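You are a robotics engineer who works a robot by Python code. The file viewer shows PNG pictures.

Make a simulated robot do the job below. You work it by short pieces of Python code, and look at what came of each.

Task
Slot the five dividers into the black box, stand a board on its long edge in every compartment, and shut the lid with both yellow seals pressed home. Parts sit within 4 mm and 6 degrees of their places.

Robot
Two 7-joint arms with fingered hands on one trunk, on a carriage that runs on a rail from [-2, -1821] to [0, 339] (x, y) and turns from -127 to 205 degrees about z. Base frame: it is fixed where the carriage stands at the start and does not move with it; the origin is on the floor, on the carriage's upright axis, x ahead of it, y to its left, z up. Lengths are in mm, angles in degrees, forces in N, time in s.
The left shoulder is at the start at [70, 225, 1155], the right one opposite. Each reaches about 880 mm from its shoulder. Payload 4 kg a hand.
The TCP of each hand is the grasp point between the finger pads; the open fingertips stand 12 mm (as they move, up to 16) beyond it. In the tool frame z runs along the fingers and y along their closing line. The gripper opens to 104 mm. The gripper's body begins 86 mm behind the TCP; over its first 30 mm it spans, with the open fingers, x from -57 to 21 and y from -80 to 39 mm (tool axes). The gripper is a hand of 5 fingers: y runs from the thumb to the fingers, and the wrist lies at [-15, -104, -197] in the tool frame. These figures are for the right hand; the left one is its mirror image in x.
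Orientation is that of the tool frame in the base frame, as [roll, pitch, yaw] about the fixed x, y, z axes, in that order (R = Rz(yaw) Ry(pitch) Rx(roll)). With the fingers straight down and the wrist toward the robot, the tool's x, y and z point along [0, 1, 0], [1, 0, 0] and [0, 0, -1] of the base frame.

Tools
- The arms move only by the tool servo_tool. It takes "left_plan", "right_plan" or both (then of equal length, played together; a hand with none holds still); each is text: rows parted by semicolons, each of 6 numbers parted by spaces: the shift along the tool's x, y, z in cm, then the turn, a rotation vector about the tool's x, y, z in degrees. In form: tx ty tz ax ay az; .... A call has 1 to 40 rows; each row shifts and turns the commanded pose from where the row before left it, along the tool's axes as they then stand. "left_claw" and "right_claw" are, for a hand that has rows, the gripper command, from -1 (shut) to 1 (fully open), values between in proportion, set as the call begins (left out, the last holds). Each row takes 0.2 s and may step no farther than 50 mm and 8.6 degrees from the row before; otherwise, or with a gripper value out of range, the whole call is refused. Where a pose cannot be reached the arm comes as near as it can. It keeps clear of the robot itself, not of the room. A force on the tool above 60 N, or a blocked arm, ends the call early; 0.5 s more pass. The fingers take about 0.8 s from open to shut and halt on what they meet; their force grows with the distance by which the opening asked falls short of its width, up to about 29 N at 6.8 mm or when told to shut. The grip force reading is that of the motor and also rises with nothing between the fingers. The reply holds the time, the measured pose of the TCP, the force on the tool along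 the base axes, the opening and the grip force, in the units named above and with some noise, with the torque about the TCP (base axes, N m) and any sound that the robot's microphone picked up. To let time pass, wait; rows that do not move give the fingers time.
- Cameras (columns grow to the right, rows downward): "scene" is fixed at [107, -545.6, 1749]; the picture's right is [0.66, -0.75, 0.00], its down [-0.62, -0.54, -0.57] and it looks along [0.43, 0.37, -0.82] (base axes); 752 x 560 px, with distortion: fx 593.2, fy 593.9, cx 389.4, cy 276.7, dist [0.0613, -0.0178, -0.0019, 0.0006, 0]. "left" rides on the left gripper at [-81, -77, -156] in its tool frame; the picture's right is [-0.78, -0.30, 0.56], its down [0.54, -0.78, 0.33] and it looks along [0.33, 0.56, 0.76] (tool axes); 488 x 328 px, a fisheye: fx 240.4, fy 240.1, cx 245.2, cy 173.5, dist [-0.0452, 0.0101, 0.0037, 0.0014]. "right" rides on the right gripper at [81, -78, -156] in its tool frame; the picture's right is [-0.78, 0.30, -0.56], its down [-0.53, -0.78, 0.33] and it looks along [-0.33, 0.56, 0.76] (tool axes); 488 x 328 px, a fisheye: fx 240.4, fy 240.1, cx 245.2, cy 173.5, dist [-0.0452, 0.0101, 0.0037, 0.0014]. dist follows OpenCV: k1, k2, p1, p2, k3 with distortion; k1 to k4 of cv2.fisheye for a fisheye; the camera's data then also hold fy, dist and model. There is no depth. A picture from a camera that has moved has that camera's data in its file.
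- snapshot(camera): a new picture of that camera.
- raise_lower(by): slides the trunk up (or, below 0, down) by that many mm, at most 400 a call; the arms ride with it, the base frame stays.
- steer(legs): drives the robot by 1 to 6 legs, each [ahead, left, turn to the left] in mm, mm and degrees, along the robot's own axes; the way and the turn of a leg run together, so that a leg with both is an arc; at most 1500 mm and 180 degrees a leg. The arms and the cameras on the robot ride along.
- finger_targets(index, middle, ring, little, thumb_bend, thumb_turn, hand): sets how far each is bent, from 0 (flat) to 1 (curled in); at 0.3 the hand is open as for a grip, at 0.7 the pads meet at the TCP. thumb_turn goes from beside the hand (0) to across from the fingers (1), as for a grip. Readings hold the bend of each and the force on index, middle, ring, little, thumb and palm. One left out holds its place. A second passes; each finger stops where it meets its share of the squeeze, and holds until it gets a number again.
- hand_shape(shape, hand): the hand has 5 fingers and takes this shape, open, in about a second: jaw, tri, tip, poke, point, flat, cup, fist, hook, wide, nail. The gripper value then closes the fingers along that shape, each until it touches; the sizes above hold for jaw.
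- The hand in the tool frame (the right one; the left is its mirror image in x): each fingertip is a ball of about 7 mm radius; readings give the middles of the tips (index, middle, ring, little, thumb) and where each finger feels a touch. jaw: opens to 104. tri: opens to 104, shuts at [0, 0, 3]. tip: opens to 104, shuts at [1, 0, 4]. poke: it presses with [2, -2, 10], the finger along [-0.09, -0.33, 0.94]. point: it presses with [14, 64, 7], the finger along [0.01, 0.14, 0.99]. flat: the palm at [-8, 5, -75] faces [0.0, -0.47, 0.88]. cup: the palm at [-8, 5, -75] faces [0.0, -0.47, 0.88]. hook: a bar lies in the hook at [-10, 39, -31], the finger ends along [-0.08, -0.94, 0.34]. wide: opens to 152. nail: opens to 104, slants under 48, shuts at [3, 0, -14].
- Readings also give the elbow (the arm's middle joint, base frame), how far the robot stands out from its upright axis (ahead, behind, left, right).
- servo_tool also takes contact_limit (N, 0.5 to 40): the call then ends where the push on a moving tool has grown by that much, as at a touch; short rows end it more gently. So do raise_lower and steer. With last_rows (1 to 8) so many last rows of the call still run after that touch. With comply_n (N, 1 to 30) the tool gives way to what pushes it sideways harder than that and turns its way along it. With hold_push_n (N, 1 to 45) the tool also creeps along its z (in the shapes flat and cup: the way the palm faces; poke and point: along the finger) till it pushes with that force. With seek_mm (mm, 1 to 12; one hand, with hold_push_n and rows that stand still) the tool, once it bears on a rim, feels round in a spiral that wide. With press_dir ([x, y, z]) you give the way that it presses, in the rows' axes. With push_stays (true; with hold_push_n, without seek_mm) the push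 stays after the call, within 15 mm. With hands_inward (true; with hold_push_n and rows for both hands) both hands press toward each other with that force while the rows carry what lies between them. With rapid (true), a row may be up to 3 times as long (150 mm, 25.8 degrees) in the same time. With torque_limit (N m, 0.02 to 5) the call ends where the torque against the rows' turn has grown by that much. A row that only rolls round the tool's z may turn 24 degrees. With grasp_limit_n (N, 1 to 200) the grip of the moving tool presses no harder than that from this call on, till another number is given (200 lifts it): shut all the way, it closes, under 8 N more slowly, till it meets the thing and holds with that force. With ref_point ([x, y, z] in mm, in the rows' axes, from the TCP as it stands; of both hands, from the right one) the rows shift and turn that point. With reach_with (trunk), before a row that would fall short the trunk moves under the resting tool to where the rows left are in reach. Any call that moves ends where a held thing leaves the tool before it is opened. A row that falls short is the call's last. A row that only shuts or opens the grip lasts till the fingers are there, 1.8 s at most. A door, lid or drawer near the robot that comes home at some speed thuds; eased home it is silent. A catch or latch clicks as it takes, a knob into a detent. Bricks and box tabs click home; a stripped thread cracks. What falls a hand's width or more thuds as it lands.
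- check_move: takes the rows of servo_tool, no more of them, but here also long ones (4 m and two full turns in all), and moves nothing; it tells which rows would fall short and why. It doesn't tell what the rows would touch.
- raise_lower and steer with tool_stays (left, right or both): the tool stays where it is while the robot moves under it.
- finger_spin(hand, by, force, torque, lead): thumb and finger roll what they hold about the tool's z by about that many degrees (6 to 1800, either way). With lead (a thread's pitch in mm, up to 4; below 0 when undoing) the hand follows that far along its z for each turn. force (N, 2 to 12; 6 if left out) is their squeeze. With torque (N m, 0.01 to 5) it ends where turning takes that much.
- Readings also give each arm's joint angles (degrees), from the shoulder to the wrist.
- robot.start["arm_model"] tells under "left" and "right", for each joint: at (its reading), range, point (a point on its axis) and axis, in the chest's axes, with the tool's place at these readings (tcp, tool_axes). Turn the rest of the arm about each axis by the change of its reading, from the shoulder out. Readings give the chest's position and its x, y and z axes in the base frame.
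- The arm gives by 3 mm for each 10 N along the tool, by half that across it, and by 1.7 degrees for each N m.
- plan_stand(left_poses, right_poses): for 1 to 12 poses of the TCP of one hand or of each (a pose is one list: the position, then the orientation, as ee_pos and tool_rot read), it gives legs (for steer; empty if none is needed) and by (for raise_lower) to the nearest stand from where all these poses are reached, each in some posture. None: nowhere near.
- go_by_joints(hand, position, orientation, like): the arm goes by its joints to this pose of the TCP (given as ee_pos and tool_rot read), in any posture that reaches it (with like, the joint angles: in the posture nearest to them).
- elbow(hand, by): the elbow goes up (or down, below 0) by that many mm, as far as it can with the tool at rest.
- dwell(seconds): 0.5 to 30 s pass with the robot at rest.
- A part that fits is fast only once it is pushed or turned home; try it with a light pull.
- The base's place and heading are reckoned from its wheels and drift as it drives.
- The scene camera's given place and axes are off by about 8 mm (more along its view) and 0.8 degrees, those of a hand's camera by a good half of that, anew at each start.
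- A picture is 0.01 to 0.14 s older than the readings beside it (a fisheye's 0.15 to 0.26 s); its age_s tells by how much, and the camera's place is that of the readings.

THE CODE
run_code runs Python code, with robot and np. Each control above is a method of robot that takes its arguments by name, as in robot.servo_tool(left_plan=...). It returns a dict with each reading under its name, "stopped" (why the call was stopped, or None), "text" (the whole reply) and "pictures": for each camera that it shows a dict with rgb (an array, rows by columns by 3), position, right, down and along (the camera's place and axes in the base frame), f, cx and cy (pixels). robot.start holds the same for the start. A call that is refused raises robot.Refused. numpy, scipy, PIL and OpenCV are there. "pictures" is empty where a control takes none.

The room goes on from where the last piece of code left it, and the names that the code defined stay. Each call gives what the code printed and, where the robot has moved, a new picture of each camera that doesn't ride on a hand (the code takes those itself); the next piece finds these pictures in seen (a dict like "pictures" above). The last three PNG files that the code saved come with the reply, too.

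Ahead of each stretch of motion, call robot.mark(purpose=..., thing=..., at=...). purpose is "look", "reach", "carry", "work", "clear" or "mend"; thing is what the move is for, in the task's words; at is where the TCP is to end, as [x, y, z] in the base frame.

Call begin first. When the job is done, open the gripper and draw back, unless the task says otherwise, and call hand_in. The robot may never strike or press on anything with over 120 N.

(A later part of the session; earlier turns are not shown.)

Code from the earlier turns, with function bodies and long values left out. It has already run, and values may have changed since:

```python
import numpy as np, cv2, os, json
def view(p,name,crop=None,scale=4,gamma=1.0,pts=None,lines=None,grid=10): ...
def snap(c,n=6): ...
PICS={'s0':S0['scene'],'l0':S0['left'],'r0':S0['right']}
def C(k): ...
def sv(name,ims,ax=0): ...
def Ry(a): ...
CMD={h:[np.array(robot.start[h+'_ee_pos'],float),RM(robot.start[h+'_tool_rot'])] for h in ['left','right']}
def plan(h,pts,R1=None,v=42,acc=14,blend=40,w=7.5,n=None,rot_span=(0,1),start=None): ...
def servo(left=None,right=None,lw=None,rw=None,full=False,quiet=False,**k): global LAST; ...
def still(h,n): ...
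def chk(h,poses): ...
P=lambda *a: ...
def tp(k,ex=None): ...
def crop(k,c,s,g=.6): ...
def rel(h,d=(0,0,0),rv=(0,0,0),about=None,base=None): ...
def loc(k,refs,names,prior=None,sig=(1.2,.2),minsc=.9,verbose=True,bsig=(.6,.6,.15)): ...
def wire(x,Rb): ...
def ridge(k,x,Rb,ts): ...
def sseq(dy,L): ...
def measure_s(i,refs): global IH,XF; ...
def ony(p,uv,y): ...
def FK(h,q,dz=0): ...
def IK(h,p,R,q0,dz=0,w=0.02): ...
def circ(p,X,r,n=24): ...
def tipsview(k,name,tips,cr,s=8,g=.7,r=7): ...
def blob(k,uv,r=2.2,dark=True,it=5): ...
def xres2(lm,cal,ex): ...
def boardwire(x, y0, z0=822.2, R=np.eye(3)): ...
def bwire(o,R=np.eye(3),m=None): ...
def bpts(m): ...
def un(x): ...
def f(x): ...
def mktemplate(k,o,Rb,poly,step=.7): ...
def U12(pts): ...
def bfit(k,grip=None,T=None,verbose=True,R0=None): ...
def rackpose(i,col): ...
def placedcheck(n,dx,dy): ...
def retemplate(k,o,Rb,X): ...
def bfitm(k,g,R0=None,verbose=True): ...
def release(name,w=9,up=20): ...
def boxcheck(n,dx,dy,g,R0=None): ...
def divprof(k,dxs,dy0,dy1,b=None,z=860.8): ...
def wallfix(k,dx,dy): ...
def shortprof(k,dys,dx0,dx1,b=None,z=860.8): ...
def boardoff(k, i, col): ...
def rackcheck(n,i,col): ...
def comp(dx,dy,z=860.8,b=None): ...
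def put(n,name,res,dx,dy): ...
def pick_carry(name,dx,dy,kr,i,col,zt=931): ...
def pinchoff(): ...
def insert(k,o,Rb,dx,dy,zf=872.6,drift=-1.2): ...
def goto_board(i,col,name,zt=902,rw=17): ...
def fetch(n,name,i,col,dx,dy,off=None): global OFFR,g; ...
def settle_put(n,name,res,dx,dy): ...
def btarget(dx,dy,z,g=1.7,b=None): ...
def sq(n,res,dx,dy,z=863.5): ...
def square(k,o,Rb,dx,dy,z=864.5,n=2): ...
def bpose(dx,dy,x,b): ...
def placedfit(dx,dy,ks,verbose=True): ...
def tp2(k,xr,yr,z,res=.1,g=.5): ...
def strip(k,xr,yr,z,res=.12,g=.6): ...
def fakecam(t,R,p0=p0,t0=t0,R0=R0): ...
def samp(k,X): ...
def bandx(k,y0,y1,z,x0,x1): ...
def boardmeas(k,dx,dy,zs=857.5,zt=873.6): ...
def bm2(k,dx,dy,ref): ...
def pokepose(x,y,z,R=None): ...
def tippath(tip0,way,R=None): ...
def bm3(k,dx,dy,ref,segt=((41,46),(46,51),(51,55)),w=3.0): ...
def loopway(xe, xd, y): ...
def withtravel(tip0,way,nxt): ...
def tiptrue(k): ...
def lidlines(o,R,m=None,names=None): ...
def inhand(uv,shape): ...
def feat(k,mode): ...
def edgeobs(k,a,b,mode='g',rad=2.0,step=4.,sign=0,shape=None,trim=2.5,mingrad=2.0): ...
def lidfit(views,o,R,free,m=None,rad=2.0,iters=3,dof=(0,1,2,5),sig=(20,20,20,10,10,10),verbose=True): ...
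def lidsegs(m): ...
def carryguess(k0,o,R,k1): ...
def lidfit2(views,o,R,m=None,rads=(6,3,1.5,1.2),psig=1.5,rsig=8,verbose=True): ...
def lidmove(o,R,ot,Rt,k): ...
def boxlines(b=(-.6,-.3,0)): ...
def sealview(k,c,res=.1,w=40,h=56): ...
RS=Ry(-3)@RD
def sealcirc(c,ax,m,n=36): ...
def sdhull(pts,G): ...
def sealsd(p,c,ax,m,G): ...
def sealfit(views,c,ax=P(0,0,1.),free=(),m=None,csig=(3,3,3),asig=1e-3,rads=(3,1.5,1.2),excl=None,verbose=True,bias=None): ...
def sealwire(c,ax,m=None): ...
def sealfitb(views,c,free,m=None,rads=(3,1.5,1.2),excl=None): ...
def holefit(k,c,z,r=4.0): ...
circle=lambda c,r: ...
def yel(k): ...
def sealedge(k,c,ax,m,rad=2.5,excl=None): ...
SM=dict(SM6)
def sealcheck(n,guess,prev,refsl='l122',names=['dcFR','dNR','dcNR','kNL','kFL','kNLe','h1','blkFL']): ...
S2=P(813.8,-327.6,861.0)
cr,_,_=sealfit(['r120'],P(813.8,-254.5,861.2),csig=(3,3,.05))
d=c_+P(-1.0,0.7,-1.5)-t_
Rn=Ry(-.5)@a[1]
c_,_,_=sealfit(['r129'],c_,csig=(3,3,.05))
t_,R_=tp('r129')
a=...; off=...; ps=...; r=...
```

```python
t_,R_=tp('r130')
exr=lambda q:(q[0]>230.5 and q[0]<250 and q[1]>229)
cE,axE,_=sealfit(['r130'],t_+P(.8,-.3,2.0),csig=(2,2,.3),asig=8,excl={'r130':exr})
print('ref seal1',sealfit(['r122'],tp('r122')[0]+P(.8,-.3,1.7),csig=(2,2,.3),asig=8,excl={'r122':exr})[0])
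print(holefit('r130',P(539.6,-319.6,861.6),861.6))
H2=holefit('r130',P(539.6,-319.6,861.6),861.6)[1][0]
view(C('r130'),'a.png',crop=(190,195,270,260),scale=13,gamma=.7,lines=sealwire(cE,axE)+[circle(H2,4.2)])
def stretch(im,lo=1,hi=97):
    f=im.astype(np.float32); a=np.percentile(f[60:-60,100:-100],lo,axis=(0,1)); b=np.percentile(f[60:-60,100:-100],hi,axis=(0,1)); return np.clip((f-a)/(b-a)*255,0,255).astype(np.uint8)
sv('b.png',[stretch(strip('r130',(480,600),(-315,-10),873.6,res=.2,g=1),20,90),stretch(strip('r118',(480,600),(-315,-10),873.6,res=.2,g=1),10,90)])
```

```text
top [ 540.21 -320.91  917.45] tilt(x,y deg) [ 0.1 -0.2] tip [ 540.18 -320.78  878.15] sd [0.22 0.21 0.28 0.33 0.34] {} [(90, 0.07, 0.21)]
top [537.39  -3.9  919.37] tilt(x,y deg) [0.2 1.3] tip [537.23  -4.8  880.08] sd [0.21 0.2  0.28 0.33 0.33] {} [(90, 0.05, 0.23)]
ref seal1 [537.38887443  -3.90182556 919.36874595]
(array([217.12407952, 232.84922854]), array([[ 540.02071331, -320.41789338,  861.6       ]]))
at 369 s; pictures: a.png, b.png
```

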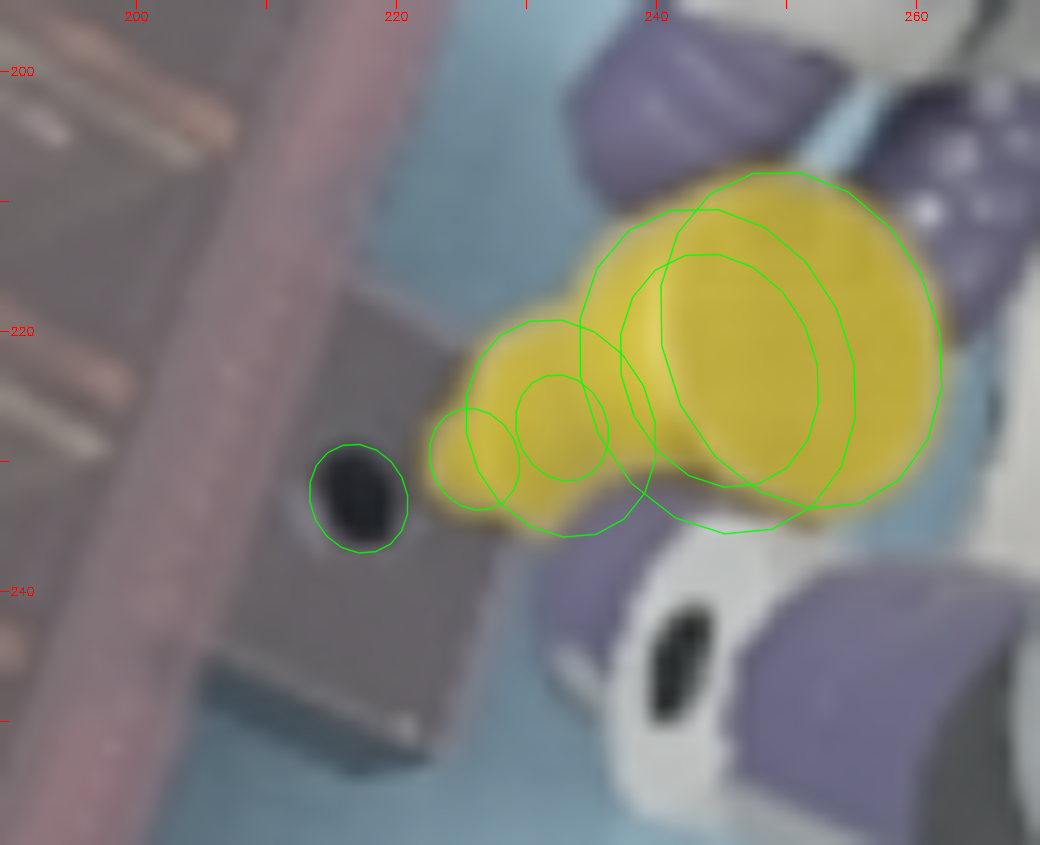

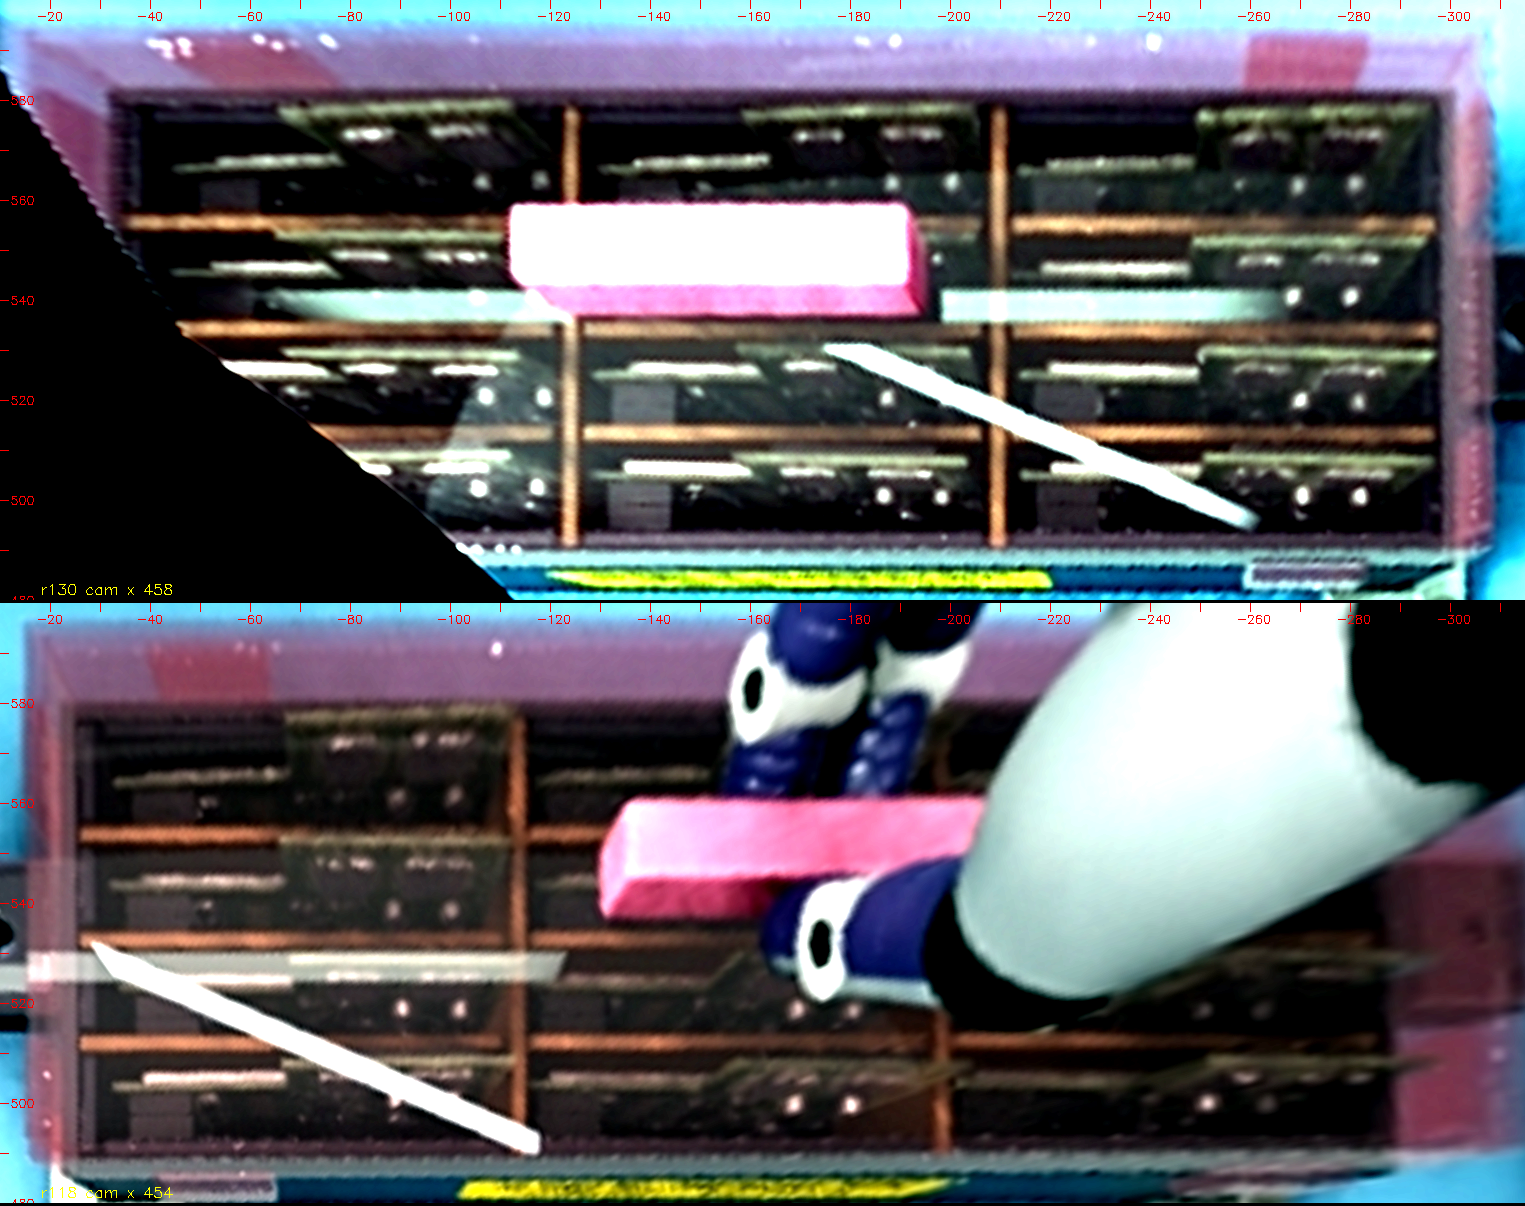

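```python
robot.mark(purpose='work',thing='second yellow seal',at=[539,-320,890])
a=CMD['right']
ps=[(a[0]+P(-.2*g,1.0*g,-z),a[1]) for z,g in ((3,.6),(7,1),(10.5,1),(12.5,1),(14,1),(15.5,1),(17,1),(18.5,1),(20,1),(21.5,1),(23,1),(24.5,1))]
r=servo(right=ps+[ps[-1]]*2,contact_limit=4)
RN=['dcFR','h1','h2','blkFL','blkFR','kNR','kNRc','kNRe','bNL','bcNL','labL','labR']
PICS['r131']=snap('right',10); loc('r131',['r130'],RN)
t_,R_=tp('r131')
cE,axE,_=sealfit(['r131'],t_+P(1.1,-1,2.2),csig=(2,2,.3),asig=8,excl={'r131':exr})
view(C('r131'),'a.png',crop=(190,195,270,260),scale=13,gamma=.7,lines=sealwire(cE,axE)+[circle(H2,4.2)])
```

```text
t 371.5 stopped stopped in row 9 (right hand): the force on the tool changed by as much as was asked; the commanded pose now lies on the row's line, as far along as the tool got []
right pos [ 538.1 -319.6  897.8] rot [177.2, 0.2, 90.1] d [ 0.8 -0.4 -3.9] [-0.2  0.7  0.1] F [-0.3, -0.4, -2.0] T [0.01, -0.02, 0.02] w 12.5 gf 16.1
   ff [9.4, 6.6, 0.0, 0.0, 13.9, 0.1] tips [[8.9, 12.4, 4.1], [-9.2, 14.2, 3.3], [-25.2, -5.6, -64.8], [-36.9, -5.1, -70.5], [-1.5, -15.6, 2.6]] q [55.8, 71.1, -61.4, 118.0, 49.0, -63.9, 50.6]
   extra {'right_touch': [[6.6, 9.4, 3.6], [-5.6, 10.1, 2.7], None, None, [-0.9, -10.7, 2.4]], "right joints allow a turn about the tool's z of": [120.0, -210.0], 'stopped in row 9 (right hand)': "the force on the tool changed by as much as was asked; the commanded pose now lies on the row's line, as far along as the tool got"}
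r131 [ 0.86 -0.84  0.61  0.09 -0.01 -0.04] [0.33 0.38 0.41] box [ 0.23 -0.71 -0.04] [0.24 0.27 0.14] n 11 {}
  true tcp [ 538.94 -319.44  897.12] vs cmd [ 0.84  0.16 -0.68] [-0.02  0.06 -0.03]
top [ 539.47 -320.    899.45] tilt(x,y deg) [-3.2  1.7] tip [ 541.64 -321.14  860.23] sd [0.21 0.21 0.28 0.4  0.44] {} [(84, 0.1, 0.34)]
at 372 s; pictures: scene, a.png
```

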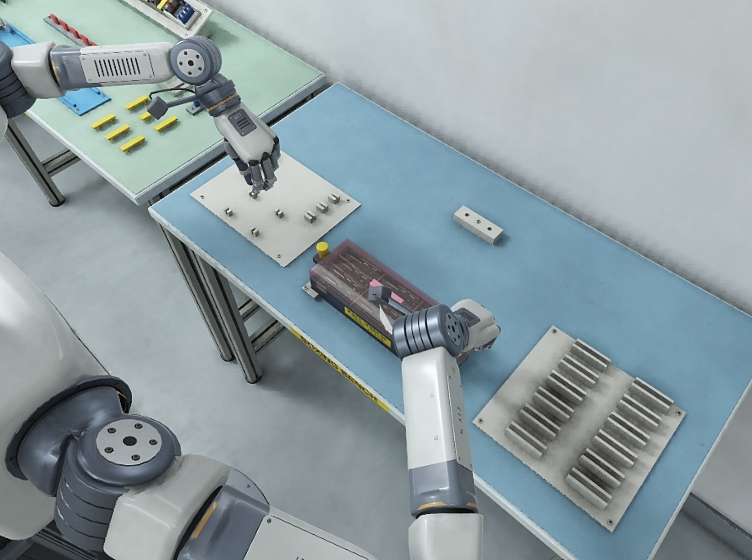

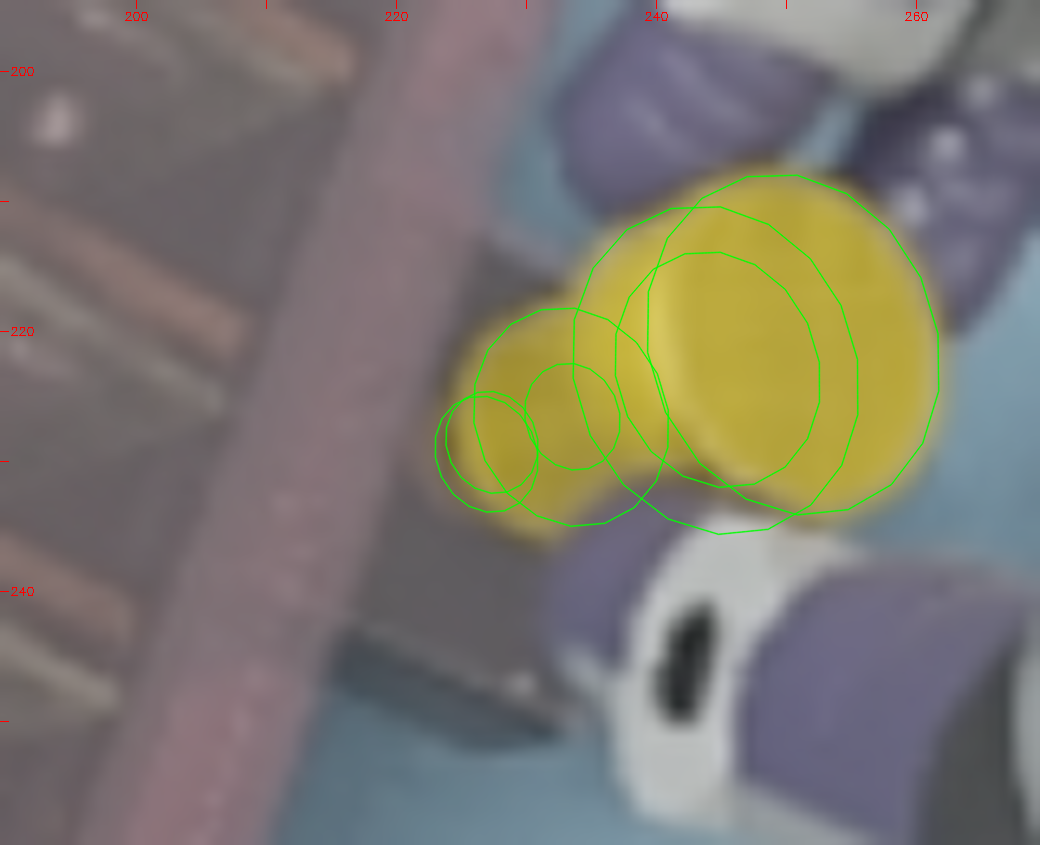

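```python
pd=(CMD['right'][1].T@P(0,0,-1)).round(3).tolist()
try:
    r=servo(right=still('right',8),hold_push_n=22,grasp_limit_n=22,press_dir=pd)
except robot.Refused as e:
    print('refused',e); r=servo(right=still('right',8),hold_push_n=22,grasp_limit_n=22)
print(r.get('heard'),r['right_touch'])
PICS['r132']=snap('right',10); loc('r132',['r131','r130'],RN)
t_,R_=tp('r132')
mh=dict(SM); mh['Lp']=SM['Lb']+.1
cE,axE,_=sealfit(['r132'],t_+P(1.1,-1,2.2),m=mh,csig=(2,2,.5),asig=8,excl={'r132':exr})
view(C('r132'),'a.png',crop=(190,195,270,260),scale=13,gamma=.7,lines=sealwire(cE,axE,mh))
```

```text
t 373.3 stopped None []
right pos [ 540.2 -318.6  893.1] rot [176.1, 0.0, 90.2] d [ 2.1  1.  -4.7] [ 0.2 -1.1  0.1] F [-3.4, -0.6, 21.6] T [0.15, -0.07, -0.04] w 13.1 gf 22.2
   ff [26.5, 10.6, 0.0, 0.0, 24.6, 0.1] tips [[8.9, 12.4, 4.1], [-8.8, 12.6, 3.5], [-25.2, -5.6, -64.8], [-36.9, -5.1, -70.5], [-1.6, -15.8, 2.0]] q [54.4, 71.1, -61.4, 117.6, 47.1, -61.8, 51.4]
   extra {'left_mean force': [-0.06, 0.12, -0.27], 'right_mean force': [-2.0, 0.06, 14.18], 'right_touch': [[9.8, 9.4, 6.6], [-6.9, 10.1, 2.8], None, None, [-0.3, -10.4, 3.2]], "right joints allow a turn about the tool's z of": [120.0, -210.0]}
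None [[9.8, 9.4, 6.6], [-6.9, 10.1, 2.8], None, None, [-0.3, -10.4, 3.2]]
r132 [ 0.99  0.59  1.27  0.06 -0.08 -0.03] [0.33 0.42 0.41] box [ 0.54 -0.96 -0.01] [0.25 0.3  0.14] n 10 {'kNR': [0.2, -0.4]}
  true tcp [ 539.49 -317.86  892.6 ] vs cmd [-0.71  0.74 -0.5 ] [ 0.01 -0.13 -0.05]
top [ 540.6 -319.8  895.5] tilt(x,y deg) [ 1.2 -0.5] tip [ 540.04 -319.57  867.77] sd [0.33 0.31 0.42 0.52 0.61] {} [(84, 0.08, 0.19)]
at 373 s; pictures: scene, a.png
```

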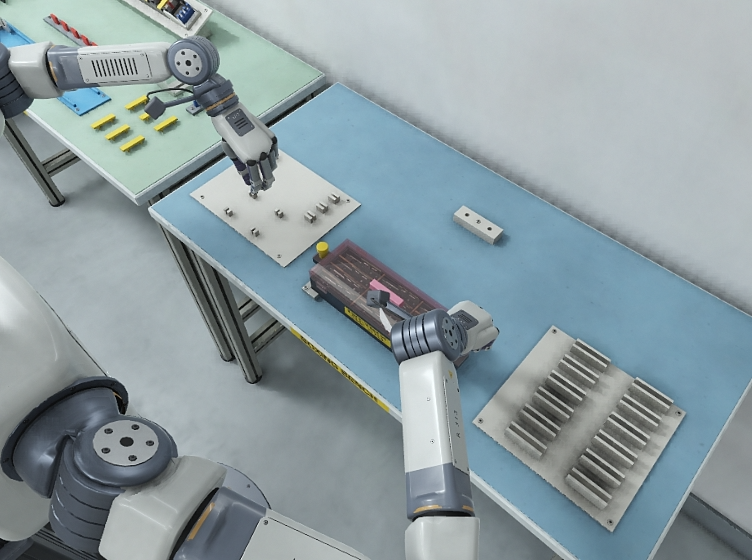

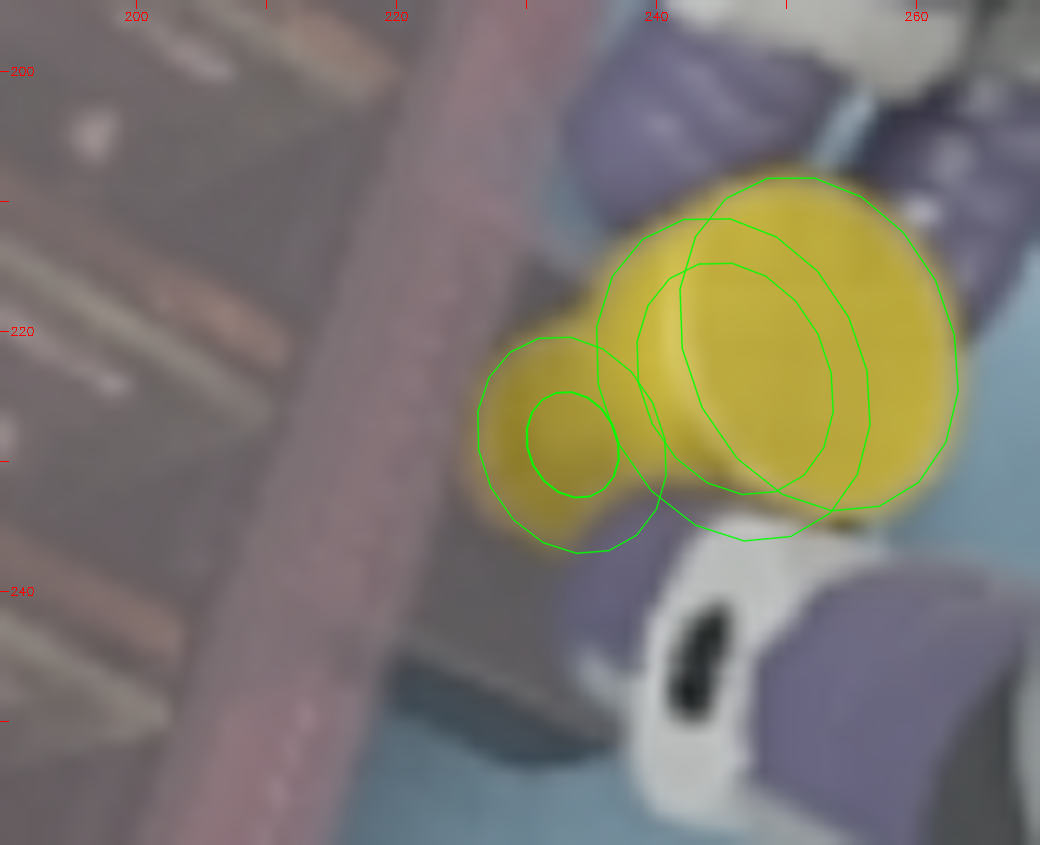

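```python
robot.mark(purpose='work',thing='second yellow seal',at=[539,-319,889])
a=CMD['right']; ab=a[0]+(cE-tp('r132')[0])*P(1,1,0)
ps=[rel('right',(dx,0,dz),(0,0,ang),about=ab) for dx,dz,ang in ((-.3,4,0),(-.7,9,-2),(-1,12.3,-7),(-1,13,-14),(-1,13,-19),(-1,13,-20))]
r=servo(right=ps+[ps[-1]]*2)
print(r['right_touch'])
PICS['r133']=snap('right',10); loc('r133',['r132','r131','r130'],RN)
t_,R_=tp('r133')
cF,axF,_=sealfit(['r133'],t_+P(1.1,-1,2.5),m=mh,csig=(2,2,.5),asig=8,excl={'r133':exr})
print((t_+np.array(r['right_fingertips'])[[0,1,4]]@R_.T).round(1))
view(C('r133'),'a.png',crop=(180,175,290,270),scale=10,gamma=.7,lines=sealwire(cF,axF,mh))
```

```text
t 375.3 stopped None []
right pos [ 537.9 -318.8  893.8] rot [176.8, 0.5, 70.0] d [ -2.   -0.5 -12.3] [-0.23  0.83 -0.2 ] F [-1.2, 0.5, 3.1] T [0.02, 0.02, 0.03] w 12.7 gf 21.7
   ff [10.9, 9.2, 0.0, 0.1, 19.1, 0.0] tips [[8.1, 13.6, 3.9], [-9.9, 13.4, 2.9], [-25.2, -5.6, -64.8], [-36.9, -5.1, -70.5], [-1.8, -13.5, 2.1]] q [54.9, 64.8, -60.6, 119.4, 38.0, -81.3, 71.7]
   extra {'left_mean force': [0.04, -0.14, -0.01], 'right_mean force': [0.02, 0.62, 2.16], 'right_touch': [[5.6, 8.1, 4.1], [-6.1, 9.9, 3.4], None, None, [-1.0, -9.3, 2.7]], "right joints allow a turn about the tool's z of": [100.0, -230.0]}
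[[5.6, 8.1, 4.1], [-6.1, 9.9, 3.4], None, None, [-1.0, -9.3, 2.7]]
r133 [-0.38 -0.    0.73 -0.08 -0.01 -0.1 ] [0.56 0.55 0.52] box [ 0.2  -1.   -0.03] [0.6  0.6  0.15] n 7 {}
  true tcp [ 539.27 -318.38  893.59] vs cmd [ -0.66  -0.04 -12.51] [-0.32  0.84 -0.16]
top [ 539.75 -320.3   896.36] tilt(x,y deg) [-0.3 -0.3] tip [ 539.9  -320.17  868.61] sd [0.2  0.41 0.42 0.69 0.51] {} [(82, 0.01, 0.24)]
[[ 555.  -315.5  890.4]
 [ 548.6 -332.3  891.6]
 [ 526.1 -315.5  890.8]]
at 375 s; pictures: scene, a.png
```

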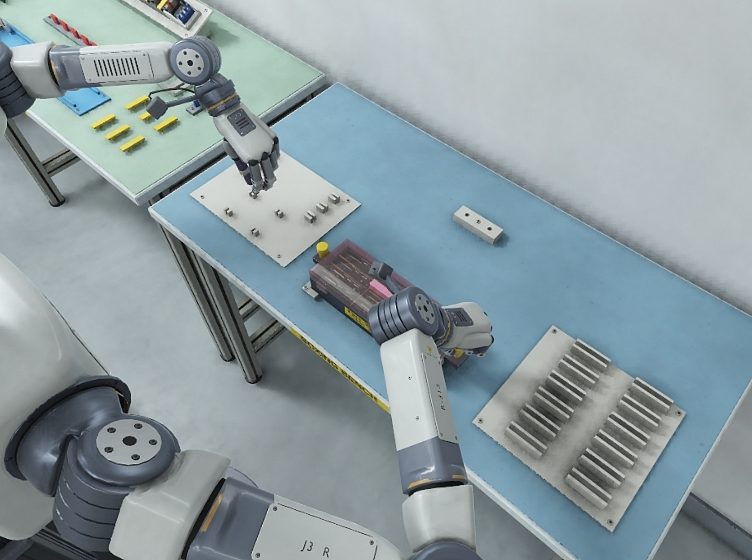

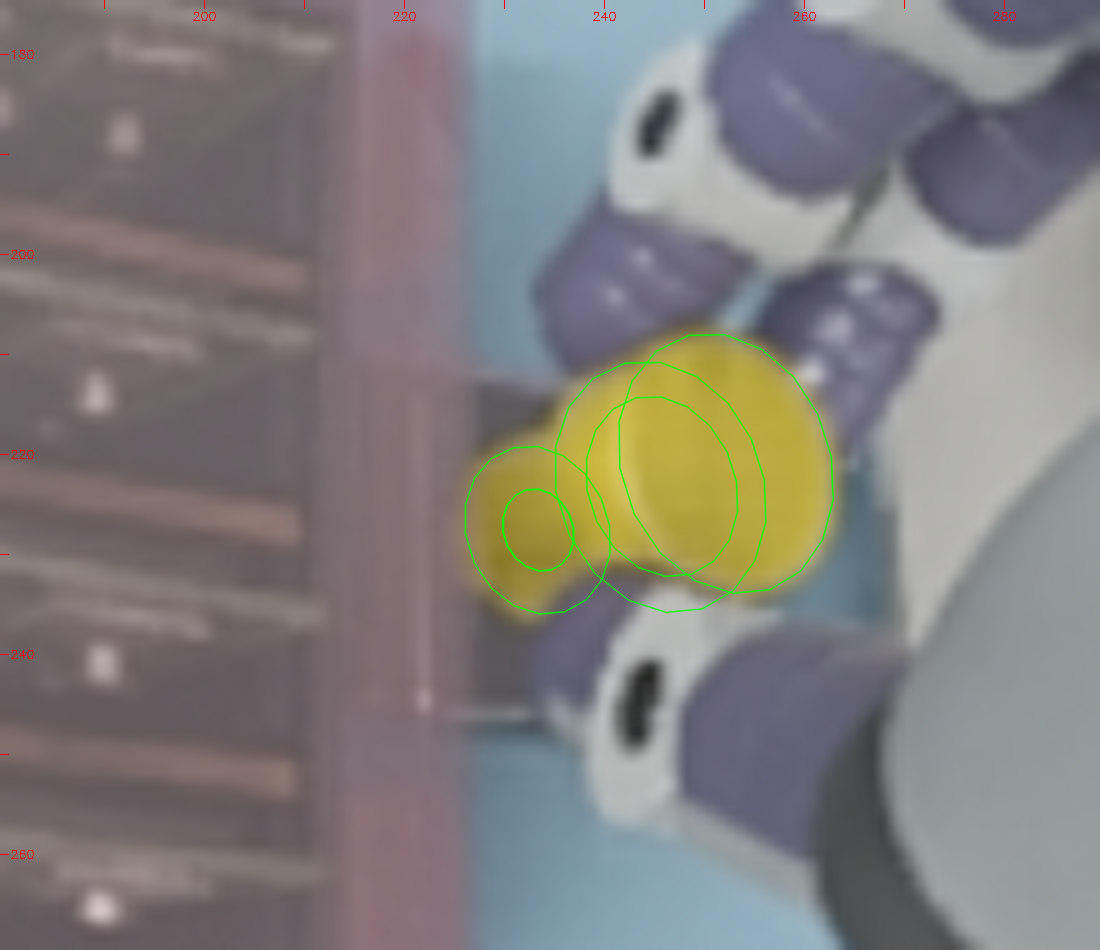

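```python
pd=(CMD['right'][1].T@P(0,0,-1)).round(3).tolist()
r=servo(right=still('right',9),hold_push_n=22,press_dir=pd)
print(r.get('heard'),r['right_touch'])
PICS['r134']=snap('right',10); loc('r134',['r133','r132','r130'],RN)
t_,R_=tp('r134')
cF,axF,_=sealfit(['r134'],t_+P(1.1,-1.5,2.7),m=mh,csig=(2,2,.5),asig=8,excl={'r134':exr})
print((t_+np.array(r['right_fingertips'])[[0,1,4]]@R_.T).round(1))
view(C('r134'),'a.png',crop=(180,175,290,270),scale=10,gamma=.7,lines=sealwire(cF,axF,mh))
```

```text
t 377.3 stopped None [('heard', 'snap')]
right pos [ 538.5 -318.4  886.5] rot [176.0, 0.2, 69.9] d [ -1.4  -0.1 -19.6] [-0.22 -0.03 -0.3 ] F [-2.1, 0.2, 21.4] T [-0.02, 0.01, -0.01] w 12.7 gf 21.3
   ff [12.1, 11.6, 0.1, 0.0, 24.4, 0.0] tips [[10.3, 12.6, 4.0], [-9.9, 13.4, 2.9], [-25.2, -5.6, -64.8], [-36.9, -5.1, -70.5], [-1.8, -13.5, 2.1]] q [53.7, 64.8, -60.8, 119.2, 36.4, -79.9, 72.4]
   extra {'left_mean force': [-0.17, -0.18, -0.08], 'right_mean force': [-1.09, 0.65, 15.85], 'right_touch': [[6.5, 9.1, 4.8], [-7.6, 10.7, 2.9], None, None, [-2.3, -10.3, 3.2]], "right joints allow a turn about the tool's z of": [100.0, -230.0], 'heard': 'snap'}
snap [[6.5, 9.1, 4.8], [-7.6, 10.7, 2.9], None, None, [-2.3, -10.3, 3.2]]
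r134 [ 0.77  0.08  0.36 -0.07 -0.13 -0.01] [0.44 0.42 0.49] box [ 0.47 -0.13 -0.06] [0.24 0.28 0.14] n 10 {}
  true tcp [ 539.01 -318.16  887.32] vs cmd [0.51 0.24 0.82] [-0.12 -0.06  0.12]
top [ 539.93 -320.99  890.43] tilt(x,y deg) [-1.   0.7] tip [ 540.41 -321.3   862.69] sd [0.25 0.51 0.43 2.66 1.41] {} [(66, 0.06, 0.23)]
[[ 554.6 -312.9  884.2]
 [ 548.4 -332.1  885.4]
 [ 525.9 -315.3  884.3]]
at 377 s; pictures: scene, a.png
```

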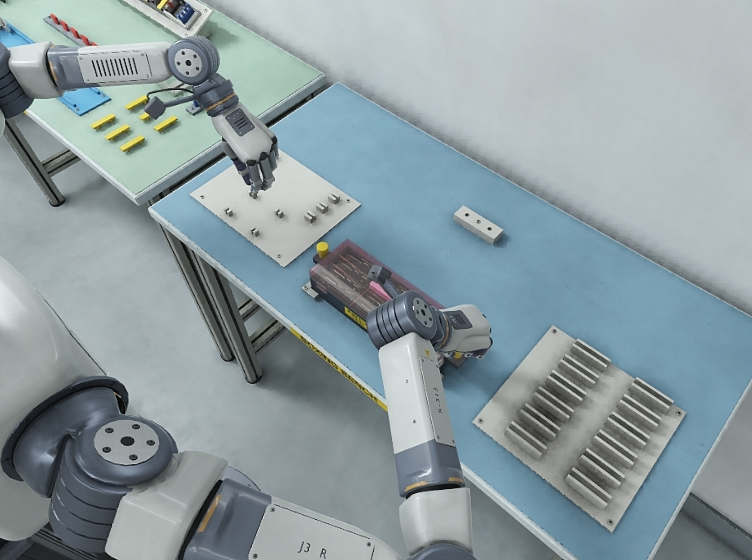

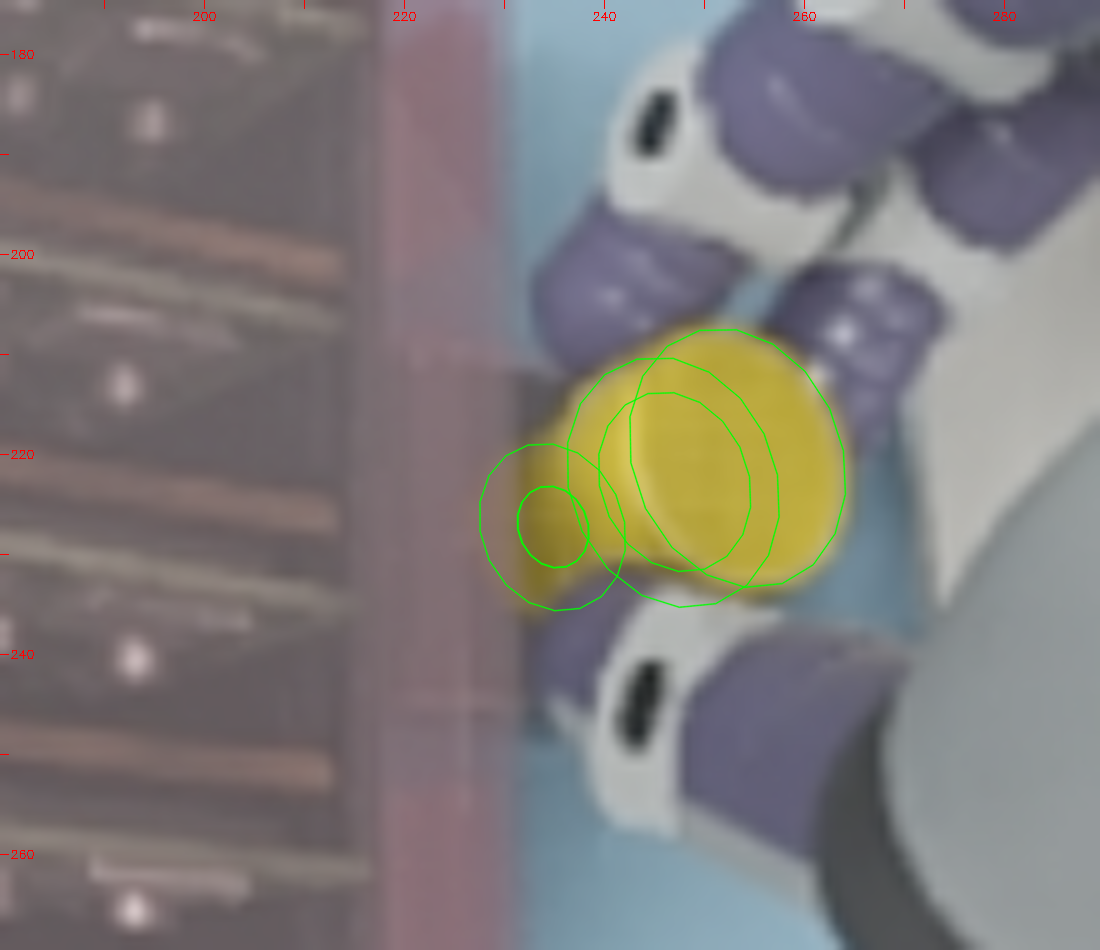

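```python
a=CMD['right']
ps=[(a[0]+P(-.6*g,0,z),a[1]) for z,g in ((4,.4),(8.5,.8),(12,1),(14,1),(15,1))]
r=servo(right=ps+[ps[-1]]*3)
PICS['r135']=snap('right',10); loc('r135',['r134','r133','r130'],RN)
t_,R_=tp('r135')
cF,axF,_=sealfit(['r135'],t_+P(1.1,-2,3),m=mh,csig=(2,2,.5),asig=2,excl={'r135':exr})
```

```text
t 379.0 stopped None []
right pos [ 538.7 -319.2  889.6] rot [177.0, 0.7, 70.1] d [  0.8  -0.8 -11.9] [-0.13  1.11  0.19] F [2.0, 1.9, -0.9] T [0.03, -0.02, -0.02] w 12.3 gf 21.9
   ff [12.0, 9.1, 0.0, 0.0, 19.2, 0.1] tips [[10.3, 12.6, 4.0], [-9.9, 13.4, 2.9], [-25.2, -5.6, -64.8], [-36.9, -5.1, -70.5], [-1.0, -14.5, 1.8]] q [54.1, 64.7, -60.4, 119.4, 37.6, -81.1, 71.7]
   extra {'left_mean force': [-0.05, 0.13, -0.01], 'right_mean force': [1.36, 1.6, 0.07], 'right_touch': [[7.6, 8.7, 4.4], [-7.0, 9.7, 2.9], None, None, [-1.4, -9.3, 3.5]], "right joints allow a turn about the tool's z of": [100.0, -230.0]}
r135 [ 1.44 -0.09  0.49 -0.02 -0.09  0.16] [0.47 0.42 0.49] box [ 0.06 -0.38 -0.07] [0.25 0.28 0.14] n 10 {'kNRe': [0.1, -0.6]}
  true tcp [ 538.63 -318.72  888.92] vs cmd [  0.73  -0.32 -12.58] [-0.07  1.06  0.23]
top [ 539.19 -320.31  892.06] tilt(x,y deg) [-0.3 -0.3] tip [ 539.33 -320.18  864.31] sd [0.2  0.41 0.42 1.18 0.64] {} [(65, 0.02, 0.22)]
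at 379 s; pictures: scene
```

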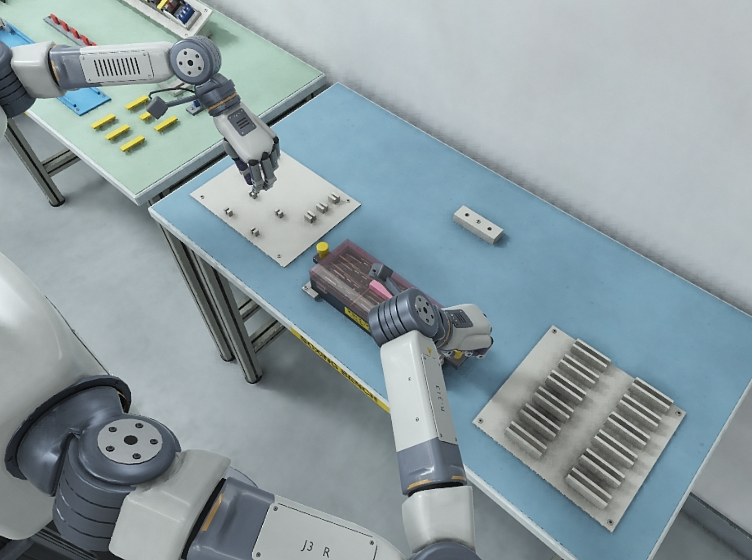

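```python
a=CMD['right']
ps=[(a[0]+P(.4,.4,1.7),a[1])]*4
r=servo(right=ps)
PICS['r136']=snap('right',8); loc('r136',['r135','r134'],RN)
t_,R_=tp('r136')
cF,axF,_=sealfit(['r136'],t_+P(.8,-1.7,3),m=mh,csig=(2,2,.5),asig=2,excl={'r136':exr})
```

```text
t 379.9 stopped None []
right pos [ 538.9 -318.4  889.4] rot [177.1, 0.7, 70.1] d [  0.6  -0.4 -13.8] [-0.09  1.2   0.19] F [-1.0, 1.6, -2.2] T [0.01, 0.07, -0.01] w 11.8 gf 22.1
   ff [11.0, 8.6, 0.0, 0.1, 19.2, 0.0] tips [[10.3, 12.6, 4.0], [-9.9, 13.4, 2.9], [-25.2, -5.6, -64.8], [-36.9, -5.1, -70.5], [-1.0, -14.5, 1.8]] q [54.2, 64.7, -60.3, 119.3, 37.8, -81.2, 71.6]
   extra {'left_mean force': [0.36, 0.24, -0.23], 'right_mean force': [-0.46, 1.36, -1.91], 'right_touch': [[6.9, 8.4, 4.7], [-6.6, 10.4, 2.8], None, None, [-1.7, -9.3, 2.7]], "right joints allow a turn about the tool's z of": [100.0, -230.0]}
r136 [-0.34  0.17  0.53  0.03 -0.01  0.07] [0.5  0.45 0.52] box [ 0.2  -1.   -0.03] [0.6  0.6  0.15] n 9 {'kNRe': [0.1, -0.7], 'bcNL': [-0.6, 0.1]}
  true tcp [ 538.78 -319.1   889.26] vs cmd [  0.48  -1.1  -13.94] [-0.12  1.14  0.2 ]
top [ 539.11 -320.5   892.36] tilt(x,y deg) [-0.2  0.2] tip [ 539.23 -320.57  864.62] sd [0.2  0.41 0.42 1.19 0.64] {} [(66, -0.0, 0.26)]
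at 380 s; pictures: scene
```

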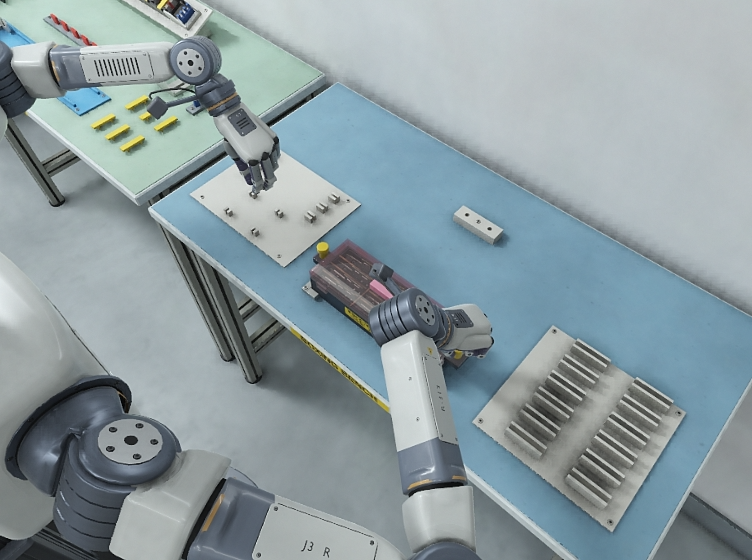

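```python
robot.mark(purpose='clear',thing='second yellow seal',at=[548,-322,950])
a=CMD['right']
r=servo(right=[(a[0]+P(0,0,-1.0),a[1])]*3,rw=21)
a=CMD['right']
ps=plan('right',[a[0]+P(0,0,28),a[0]+P(10,-4,60)],acc=7,blend=10)
r=servo(right=ps+[ps[-1]]*2)
PICS['r137']=snap('right',14); PICS['l137']=snap('left',10); PICS['s137']=snap('scene',10)
loc('r137',['r133','r130','r135','r111','r117'],['dcFR','dNR','dcNR','h1','h2','blkFL','blkFR','kNR','kNRc','kNRe','bNL','bcNL','labL','labR','kNL'])
view(C('r137'),'a.png',scale=3,gamma=.8)
sv('b.png',[stretch(strip('r137',(480,600),(-315,-10),z,res=.2,g=1),15,88) for z in (873.6,857.5)])
```

```text
t 381.0 stopped None []
right pos [ 538.1 -319.5  890.6] rot [177.0, 0.6, 70.2] d [ -0.2  -1.5 -11.6] [-0.03  1.08  0.29] F [-0.2, -0.5, 0.1] T [0.0, 0.0, 0.01] w 21.2 gf 0.0
   ff [0.0, 0.0, 0.0, 0.1, 0.0, 0.0] tips [[9.0, 18.0, 4.0], [-9.1, 16.8, 4.5], [-25.7, -6.3, -61.5], [-36.9, -7.8, -67.1], [-1.2, -18.8, 1.9]] q [54.3, 64.7, -60.3, 119.3, 37.8, -81.2, 71.5]
   extra {'left_mean force': [0.1, 0.16, 0.09], 'right_mean force': [0.15, -0.04, -0.68], "right joints allow a turn about the tool's z of": [100.0, -230.0]}
t 382.8 stopped None []
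right pos [ 548.6 -322.2  949.1] rot [177.0, 0.6, 70.2] d [  0.3  -0.2 -13.1] [-0.03  1.08  0.29] F [0.9, 0.2, -0.6] T [0.01, 0.0, 0.01] w 22.0 gf 0.1
   ff [0.0, 0.1, 0.0, 0.1, 0.0, 0.1] tips [[9.0, 18.0, 4.0], [-9.1, 16.8, 4.5], [-24.5, -7.5, -56.1], [-37.0, -8.1, -61.5], [-0.1, -19.1, 2.9]] q [60.4, 63.6, -56.2, 118.2, 44.5, -87.1, 66.5]
   extra {'left_mean force': [-0.18, 0.07, -0.12], 'right_mean force': [0.21, 0.05, 0.33], "right joints allow a turn about the tool's z of": [110.0, -220.0]}
r137 [-0.41 -1.08  1.23 -0.09 -0.09 -0.09] [0.64 0.61 0.5 ] box [-0.62 -0.74 -0.09] [0.52 0.58 0.15] n 9 {'kNRe': [-0.1, -1.6], 'labR': [1.8, -0.8]}
  true tcp [ 549.75 -322.38  949.33] vs cmd [  1.45  -0.38 -12.87] [-0.12  1.08  0.19]
at 383 s; pictures: scene, a.png, b.png
```

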